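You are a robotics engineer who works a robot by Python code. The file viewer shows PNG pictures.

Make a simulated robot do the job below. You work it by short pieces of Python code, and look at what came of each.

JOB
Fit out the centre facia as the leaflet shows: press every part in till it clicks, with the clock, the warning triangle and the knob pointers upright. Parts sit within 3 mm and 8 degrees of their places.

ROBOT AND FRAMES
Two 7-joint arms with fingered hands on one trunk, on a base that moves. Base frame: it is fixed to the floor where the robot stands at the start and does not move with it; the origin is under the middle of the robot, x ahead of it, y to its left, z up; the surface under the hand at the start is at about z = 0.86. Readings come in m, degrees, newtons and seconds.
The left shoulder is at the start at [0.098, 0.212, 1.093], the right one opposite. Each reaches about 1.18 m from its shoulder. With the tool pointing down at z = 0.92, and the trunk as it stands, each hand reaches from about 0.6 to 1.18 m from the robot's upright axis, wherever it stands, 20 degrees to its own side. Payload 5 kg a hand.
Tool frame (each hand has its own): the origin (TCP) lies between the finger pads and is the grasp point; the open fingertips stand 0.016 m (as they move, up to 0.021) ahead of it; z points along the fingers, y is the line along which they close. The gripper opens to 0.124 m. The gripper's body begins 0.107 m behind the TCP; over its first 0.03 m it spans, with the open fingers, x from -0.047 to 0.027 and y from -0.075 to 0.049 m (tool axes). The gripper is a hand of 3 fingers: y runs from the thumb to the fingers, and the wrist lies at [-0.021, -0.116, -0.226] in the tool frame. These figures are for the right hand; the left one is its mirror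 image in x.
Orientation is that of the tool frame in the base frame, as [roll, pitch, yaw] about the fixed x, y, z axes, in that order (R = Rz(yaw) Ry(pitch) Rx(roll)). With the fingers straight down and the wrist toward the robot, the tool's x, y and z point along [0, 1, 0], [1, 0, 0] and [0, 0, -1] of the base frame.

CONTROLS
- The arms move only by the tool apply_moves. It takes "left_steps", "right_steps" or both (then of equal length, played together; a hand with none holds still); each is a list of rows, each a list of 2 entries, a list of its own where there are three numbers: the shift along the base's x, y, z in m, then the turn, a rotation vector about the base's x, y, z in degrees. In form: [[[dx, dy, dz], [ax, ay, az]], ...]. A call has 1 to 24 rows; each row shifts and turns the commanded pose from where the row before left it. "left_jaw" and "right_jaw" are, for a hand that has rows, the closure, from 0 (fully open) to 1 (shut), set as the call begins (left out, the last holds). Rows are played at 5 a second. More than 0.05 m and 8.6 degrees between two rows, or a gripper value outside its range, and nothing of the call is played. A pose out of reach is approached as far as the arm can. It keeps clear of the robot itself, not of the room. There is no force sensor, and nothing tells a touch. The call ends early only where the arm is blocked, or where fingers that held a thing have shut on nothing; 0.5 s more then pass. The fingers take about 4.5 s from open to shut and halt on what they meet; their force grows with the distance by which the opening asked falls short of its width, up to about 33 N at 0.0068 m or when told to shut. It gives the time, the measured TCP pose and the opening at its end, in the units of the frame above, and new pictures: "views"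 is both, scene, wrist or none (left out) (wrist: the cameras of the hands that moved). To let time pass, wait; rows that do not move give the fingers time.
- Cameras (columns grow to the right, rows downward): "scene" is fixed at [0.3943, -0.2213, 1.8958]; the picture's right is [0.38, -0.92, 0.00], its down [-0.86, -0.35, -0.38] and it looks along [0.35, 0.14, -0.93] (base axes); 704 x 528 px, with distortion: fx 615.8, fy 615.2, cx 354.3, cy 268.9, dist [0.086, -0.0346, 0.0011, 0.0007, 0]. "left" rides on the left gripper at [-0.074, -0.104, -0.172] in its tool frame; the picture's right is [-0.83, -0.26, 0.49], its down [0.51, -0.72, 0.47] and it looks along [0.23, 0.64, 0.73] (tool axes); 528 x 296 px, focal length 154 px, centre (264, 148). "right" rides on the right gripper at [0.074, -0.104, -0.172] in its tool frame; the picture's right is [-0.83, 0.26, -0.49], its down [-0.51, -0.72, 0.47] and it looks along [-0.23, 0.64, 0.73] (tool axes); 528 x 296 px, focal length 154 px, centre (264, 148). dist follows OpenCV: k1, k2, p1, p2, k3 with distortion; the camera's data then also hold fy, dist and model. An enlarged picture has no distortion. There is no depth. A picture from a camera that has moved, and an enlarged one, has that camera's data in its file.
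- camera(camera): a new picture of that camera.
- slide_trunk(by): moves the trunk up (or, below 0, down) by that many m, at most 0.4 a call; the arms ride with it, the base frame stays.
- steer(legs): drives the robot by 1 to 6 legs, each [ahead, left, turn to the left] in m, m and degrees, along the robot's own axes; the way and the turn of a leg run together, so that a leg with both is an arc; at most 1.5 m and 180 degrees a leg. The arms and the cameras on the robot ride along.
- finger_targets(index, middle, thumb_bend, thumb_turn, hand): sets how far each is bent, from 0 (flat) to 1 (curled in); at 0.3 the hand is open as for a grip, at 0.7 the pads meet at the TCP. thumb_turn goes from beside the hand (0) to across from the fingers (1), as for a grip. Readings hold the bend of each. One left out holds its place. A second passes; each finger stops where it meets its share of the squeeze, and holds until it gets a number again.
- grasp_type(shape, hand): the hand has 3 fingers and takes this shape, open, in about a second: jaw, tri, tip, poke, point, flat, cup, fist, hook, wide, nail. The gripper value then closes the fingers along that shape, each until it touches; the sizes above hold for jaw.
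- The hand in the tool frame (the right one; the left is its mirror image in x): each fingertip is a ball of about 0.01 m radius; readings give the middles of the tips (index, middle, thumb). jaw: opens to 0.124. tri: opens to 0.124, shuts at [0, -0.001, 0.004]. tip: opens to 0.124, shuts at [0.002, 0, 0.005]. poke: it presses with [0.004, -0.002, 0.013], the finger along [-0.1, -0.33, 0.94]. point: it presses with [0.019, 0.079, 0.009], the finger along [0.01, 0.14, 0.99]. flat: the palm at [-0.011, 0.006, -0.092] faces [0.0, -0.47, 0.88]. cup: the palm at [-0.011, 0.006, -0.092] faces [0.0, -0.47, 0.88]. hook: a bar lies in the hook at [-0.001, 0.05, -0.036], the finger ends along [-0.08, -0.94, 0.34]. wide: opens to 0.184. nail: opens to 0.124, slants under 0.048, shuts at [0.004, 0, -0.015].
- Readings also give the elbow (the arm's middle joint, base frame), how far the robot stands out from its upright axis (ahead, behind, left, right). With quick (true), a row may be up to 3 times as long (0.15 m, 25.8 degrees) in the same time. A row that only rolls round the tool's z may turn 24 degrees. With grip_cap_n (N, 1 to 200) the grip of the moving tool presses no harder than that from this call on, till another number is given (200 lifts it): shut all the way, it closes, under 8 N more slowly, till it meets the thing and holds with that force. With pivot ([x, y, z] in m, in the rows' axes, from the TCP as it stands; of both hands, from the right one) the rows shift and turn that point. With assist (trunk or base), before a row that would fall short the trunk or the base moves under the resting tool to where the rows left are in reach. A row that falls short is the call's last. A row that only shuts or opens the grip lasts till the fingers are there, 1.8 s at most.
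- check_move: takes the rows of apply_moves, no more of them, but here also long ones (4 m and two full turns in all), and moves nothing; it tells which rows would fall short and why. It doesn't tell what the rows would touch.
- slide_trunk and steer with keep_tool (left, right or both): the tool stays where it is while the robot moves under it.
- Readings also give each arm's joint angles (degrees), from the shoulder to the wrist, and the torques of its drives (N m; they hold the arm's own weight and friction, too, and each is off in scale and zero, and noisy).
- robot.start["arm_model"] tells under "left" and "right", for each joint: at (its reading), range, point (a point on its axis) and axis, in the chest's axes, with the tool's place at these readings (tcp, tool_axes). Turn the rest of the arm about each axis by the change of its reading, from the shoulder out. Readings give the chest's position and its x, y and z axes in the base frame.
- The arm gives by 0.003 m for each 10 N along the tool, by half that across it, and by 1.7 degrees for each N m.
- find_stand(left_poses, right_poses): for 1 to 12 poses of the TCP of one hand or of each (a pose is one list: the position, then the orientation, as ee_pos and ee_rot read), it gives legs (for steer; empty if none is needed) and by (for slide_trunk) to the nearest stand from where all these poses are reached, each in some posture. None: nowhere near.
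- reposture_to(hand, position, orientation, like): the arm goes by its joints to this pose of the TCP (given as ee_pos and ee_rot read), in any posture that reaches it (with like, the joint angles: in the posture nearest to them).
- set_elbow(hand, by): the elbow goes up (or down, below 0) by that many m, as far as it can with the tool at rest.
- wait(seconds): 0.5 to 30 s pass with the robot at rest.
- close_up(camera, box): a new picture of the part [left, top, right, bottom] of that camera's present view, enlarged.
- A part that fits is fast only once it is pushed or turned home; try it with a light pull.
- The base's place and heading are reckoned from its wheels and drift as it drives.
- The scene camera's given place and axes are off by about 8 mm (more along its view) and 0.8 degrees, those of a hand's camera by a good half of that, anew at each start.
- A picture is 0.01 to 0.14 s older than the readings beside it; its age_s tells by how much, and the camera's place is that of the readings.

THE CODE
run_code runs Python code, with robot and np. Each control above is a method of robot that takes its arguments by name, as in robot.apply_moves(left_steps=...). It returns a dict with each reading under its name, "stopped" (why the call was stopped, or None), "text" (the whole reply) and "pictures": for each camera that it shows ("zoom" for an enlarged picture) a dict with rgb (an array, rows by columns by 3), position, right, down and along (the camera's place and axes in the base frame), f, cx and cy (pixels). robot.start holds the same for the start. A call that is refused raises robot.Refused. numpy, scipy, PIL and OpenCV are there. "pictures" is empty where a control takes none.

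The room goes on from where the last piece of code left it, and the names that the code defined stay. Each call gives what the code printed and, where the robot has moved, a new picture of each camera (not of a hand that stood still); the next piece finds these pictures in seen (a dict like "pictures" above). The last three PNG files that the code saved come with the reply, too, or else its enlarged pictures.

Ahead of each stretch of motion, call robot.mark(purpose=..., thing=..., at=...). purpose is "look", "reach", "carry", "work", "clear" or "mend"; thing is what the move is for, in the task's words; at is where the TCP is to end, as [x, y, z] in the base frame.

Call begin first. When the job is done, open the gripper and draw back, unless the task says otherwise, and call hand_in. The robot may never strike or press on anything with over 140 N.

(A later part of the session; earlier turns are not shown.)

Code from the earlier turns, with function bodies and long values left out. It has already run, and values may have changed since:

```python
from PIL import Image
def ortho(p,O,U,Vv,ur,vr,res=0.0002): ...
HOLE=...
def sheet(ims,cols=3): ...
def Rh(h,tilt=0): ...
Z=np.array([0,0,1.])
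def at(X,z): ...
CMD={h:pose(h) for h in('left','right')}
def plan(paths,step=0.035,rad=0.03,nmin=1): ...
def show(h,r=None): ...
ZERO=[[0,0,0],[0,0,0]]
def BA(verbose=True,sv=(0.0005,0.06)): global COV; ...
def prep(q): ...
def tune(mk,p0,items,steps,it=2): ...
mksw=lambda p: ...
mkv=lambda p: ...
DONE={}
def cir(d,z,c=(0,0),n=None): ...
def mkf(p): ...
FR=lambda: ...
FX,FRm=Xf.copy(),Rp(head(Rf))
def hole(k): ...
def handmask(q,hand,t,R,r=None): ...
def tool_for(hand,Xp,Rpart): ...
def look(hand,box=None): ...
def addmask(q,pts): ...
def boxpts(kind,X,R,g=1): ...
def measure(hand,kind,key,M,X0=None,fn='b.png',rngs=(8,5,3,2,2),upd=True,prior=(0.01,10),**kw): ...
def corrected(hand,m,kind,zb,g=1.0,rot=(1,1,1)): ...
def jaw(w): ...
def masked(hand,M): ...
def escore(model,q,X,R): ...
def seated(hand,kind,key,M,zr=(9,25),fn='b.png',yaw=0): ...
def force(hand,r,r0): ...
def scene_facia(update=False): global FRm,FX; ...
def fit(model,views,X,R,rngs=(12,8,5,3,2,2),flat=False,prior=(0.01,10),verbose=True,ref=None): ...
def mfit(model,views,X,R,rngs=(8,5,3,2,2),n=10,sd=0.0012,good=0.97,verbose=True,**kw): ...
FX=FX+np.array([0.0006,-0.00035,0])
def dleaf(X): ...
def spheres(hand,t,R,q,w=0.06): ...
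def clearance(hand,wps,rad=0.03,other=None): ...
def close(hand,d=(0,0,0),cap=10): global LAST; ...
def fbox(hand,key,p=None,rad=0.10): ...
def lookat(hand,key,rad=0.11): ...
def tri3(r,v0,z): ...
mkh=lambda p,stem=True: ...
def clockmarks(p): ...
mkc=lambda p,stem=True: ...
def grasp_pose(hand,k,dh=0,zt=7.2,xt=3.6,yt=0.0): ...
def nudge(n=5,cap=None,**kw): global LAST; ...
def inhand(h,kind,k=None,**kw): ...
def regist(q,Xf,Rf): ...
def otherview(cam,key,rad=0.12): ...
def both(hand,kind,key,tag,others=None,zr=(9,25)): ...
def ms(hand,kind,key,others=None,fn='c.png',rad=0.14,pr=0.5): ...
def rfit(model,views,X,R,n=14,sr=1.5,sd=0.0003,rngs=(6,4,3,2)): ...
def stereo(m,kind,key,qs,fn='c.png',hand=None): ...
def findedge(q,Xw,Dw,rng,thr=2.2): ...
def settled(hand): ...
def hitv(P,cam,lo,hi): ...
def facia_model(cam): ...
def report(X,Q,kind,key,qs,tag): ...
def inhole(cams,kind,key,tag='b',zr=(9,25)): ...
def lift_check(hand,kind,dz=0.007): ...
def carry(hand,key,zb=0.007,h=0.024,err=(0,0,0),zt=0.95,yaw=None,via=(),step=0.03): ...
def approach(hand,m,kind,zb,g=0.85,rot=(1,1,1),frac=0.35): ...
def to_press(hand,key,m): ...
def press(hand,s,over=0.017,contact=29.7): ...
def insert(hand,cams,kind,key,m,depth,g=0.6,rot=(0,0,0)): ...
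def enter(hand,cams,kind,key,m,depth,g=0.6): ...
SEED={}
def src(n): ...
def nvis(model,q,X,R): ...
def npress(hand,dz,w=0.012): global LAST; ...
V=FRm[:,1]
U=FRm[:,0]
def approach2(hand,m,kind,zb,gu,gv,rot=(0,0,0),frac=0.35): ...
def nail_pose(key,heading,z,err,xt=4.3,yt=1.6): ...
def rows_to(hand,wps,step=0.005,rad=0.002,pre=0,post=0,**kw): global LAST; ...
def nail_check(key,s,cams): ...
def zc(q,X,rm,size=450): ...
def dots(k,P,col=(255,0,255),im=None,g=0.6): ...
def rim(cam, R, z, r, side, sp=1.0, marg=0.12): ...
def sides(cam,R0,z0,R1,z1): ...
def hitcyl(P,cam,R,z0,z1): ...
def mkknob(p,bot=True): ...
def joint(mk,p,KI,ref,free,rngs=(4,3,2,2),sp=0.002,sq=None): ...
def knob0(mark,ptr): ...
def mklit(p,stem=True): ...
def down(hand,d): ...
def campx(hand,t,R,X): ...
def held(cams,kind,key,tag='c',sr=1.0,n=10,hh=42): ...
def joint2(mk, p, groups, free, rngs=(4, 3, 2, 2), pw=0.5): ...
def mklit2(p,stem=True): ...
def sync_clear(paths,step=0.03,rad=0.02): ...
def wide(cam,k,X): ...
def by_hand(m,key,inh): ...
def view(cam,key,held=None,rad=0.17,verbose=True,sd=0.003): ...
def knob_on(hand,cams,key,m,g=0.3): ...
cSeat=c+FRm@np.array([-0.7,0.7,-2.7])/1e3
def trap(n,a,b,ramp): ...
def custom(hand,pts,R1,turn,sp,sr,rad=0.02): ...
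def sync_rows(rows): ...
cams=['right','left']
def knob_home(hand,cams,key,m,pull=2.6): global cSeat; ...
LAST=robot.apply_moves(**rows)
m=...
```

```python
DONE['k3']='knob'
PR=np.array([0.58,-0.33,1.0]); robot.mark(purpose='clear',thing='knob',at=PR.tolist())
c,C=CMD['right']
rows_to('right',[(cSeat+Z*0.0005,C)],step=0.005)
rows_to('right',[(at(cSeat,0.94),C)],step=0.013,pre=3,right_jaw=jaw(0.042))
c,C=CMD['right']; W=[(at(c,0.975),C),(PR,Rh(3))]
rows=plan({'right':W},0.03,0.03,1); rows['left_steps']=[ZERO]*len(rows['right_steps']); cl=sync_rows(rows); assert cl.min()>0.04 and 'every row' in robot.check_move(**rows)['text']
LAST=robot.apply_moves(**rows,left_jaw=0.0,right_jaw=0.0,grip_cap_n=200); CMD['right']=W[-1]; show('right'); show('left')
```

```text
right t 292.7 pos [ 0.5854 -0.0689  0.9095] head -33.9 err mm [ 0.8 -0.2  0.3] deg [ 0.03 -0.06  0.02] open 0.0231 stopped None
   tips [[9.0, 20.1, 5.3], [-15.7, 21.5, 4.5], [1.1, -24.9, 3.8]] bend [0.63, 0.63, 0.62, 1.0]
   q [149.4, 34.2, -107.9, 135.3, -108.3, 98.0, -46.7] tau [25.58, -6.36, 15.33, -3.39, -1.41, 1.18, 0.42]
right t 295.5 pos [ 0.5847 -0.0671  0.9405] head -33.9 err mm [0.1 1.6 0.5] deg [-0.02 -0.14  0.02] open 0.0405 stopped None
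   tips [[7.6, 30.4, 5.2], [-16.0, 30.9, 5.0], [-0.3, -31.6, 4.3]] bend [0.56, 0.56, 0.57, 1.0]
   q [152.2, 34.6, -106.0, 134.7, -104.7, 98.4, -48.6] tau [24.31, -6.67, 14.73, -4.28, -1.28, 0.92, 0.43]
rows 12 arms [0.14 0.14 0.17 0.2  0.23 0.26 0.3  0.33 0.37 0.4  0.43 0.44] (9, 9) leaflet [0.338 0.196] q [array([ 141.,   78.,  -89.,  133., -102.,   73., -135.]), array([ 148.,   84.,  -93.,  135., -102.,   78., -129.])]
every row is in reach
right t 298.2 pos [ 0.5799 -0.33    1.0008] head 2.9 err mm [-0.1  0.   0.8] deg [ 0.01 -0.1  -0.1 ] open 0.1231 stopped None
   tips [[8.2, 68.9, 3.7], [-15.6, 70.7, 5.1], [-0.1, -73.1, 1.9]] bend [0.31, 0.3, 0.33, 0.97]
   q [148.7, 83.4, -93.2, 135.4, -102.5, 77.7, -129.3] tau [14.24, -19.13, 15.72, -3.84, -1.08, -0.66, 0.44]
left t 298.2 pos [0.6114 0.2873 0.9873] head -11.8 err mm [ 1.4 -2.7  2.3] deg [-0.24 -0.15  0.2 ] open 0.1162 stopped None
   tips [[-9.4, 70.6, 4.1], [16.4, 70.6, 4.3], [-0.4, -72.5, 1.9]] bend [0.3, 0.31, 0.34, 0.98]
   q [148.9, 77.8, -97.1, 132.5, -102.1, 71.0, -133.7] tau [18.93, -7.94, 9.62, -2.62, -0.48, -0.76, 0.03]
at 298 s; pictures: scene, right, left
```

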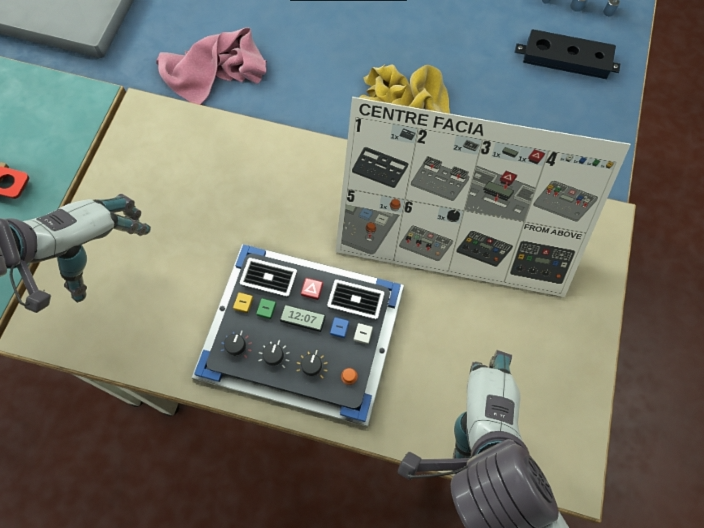

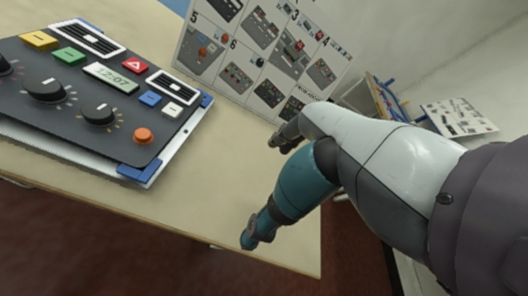

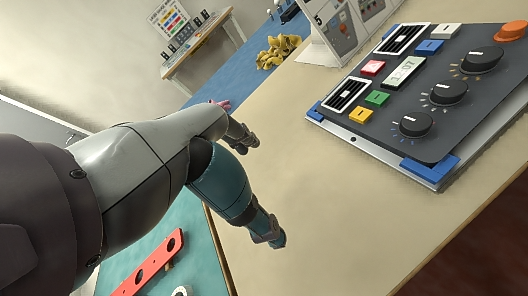

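```python
settled('right'); HOLE['tmp']=(28,40)
qs=[view(c_,'tmp',1,rad=0.3) for c_ in('scene','left','right')]; del HOLE['tmp']
ZT={'vent':11.0,'sw':10.9,'haz':10.9,'clock':10.9,'lighter':17.2,'knob':22.3}
for key,kd in DONE.items():
    X,Q=mfit(kd+'_cap',qs,hole(key)+Z*ZT[kd]/1e3,FRm,(5,3,2),n=4,sd=0.0005,good=0.93,prior=(0.002,2),verbose=False); print('%d/%d'%(fit.inl.sum(),len(fit.inl)),end=''); report(X,Q,kd,key,qs,None)
top=ortho(qs[0],FX+Z*0.011,U,V,(-0.125,0.18),(-0.065,0.19),0.0004)
zl=robot.close_up(camera='scene',box=[490,215,600,298])['pictures']['zoom']
Image.fromarray(sheet([top,zl['rgb']],2)).save('a.png')
```

```text
right settled [ 0.5805 -0.3292  0.9994] err mm [ 0.5  0.8 -0.6] deg [-0.12 -0.1  -0.07]
fit [ 0.5778 -0.0039  0.8856] yaw 6.17 tilt [-0. -0.] inl 1269/1282 rms 0.30
    of 1282 tries 1
fit [ 0.5773 -0.0029  0.8859] yaw 6.18 tilt [ 0.12 -0.06] inl 1098/1122 rms 0.24
    of 1123 tries 1
fit [ 0.579  -0.0043  0.8838] yaw 6.13 tilt [-0.06  0.06] inl 969/977 rms 0.27
    of 972 tries 1
1461/1570 == ventR top [-0.01  0.05 11.24] bottom [ -0.01   0.11 -13.76] rot [ 0.15  0.   -0.  ] 
1519/1573 == ventL top [ 0.01  0.03 11.26] bottom [  0.02   0.09 -13.74] rot [ 0.14 -0.02 -0.05] 
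1165/1250 == clock top [ 0.01  0.03 10.96] bottom [ -0.01   0.11 -13.04] rot [0.18 0.04 0.16] 
536/698 == haz top [ 0.02  0.04 10.76] bottom [ -0.1   -0.19 -13.24] rot [-0.55  0.27  0.55] 
443/450 == white top [ 0.08 -0.02 10.86] bottom [ -0.1    0.02 -13.14] rot [0.09 0.43 0.36] 
375/442 == blue top [ 0.28 -0.01 10.81] bottom [ -0.26  -0.13 -13.19] rot [-0.27  1.29  0.35] 
339/441 == green top [ 0.14  0.1  10.61] bottom [ -0.16  -0.01 -13.39] rot [-0.26  0.73  0.2 ] 
405/445 == yellow top [-0.06 -0.05 10.88] bottom [  0.09  -0.06 -13.11] rot [-0.02 -0.37 -0.06] 
384/421 == lighter top [ 0.02  0.01 17.31] bottom [  0.06   0.08 -13.69] rot [ 0.12 -0.08 -0.03] 
420/420 == k1 top [-0.    0.05 22.25] bottom [0.01 0.02 0.25] rot [-0.09 -0.04 -0.98] 
554/561 == k2 top [ 0.01  0.06 22.25] bottom [-0.01  0.04  0.25] rot [-0.05  0.04  0.26] 
558/561 == k3 top [ 0.02  0.08 22.24] bottom [0.05 0.01 0.24] rot [-0.18 -0.08 -0.65]
at 312 s; pictures: a.png
```

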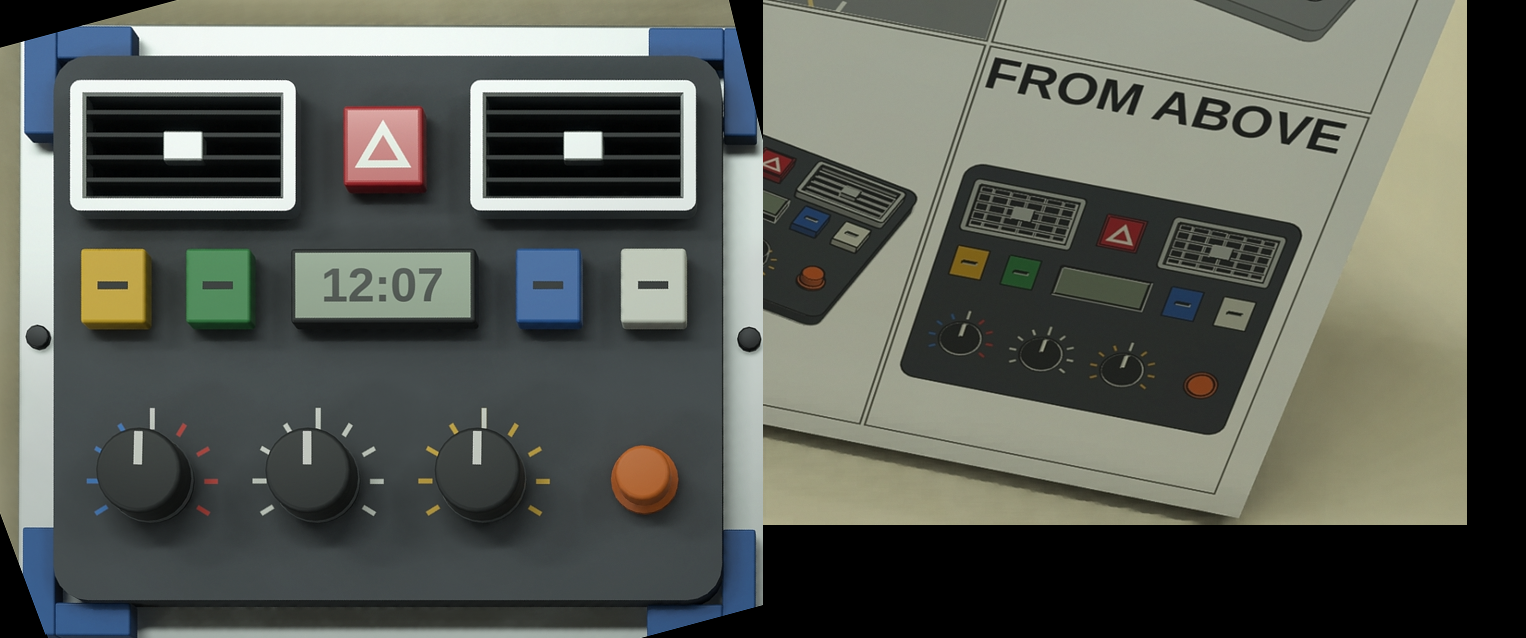

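Request:
hand_in()

```text
Handed in.
```

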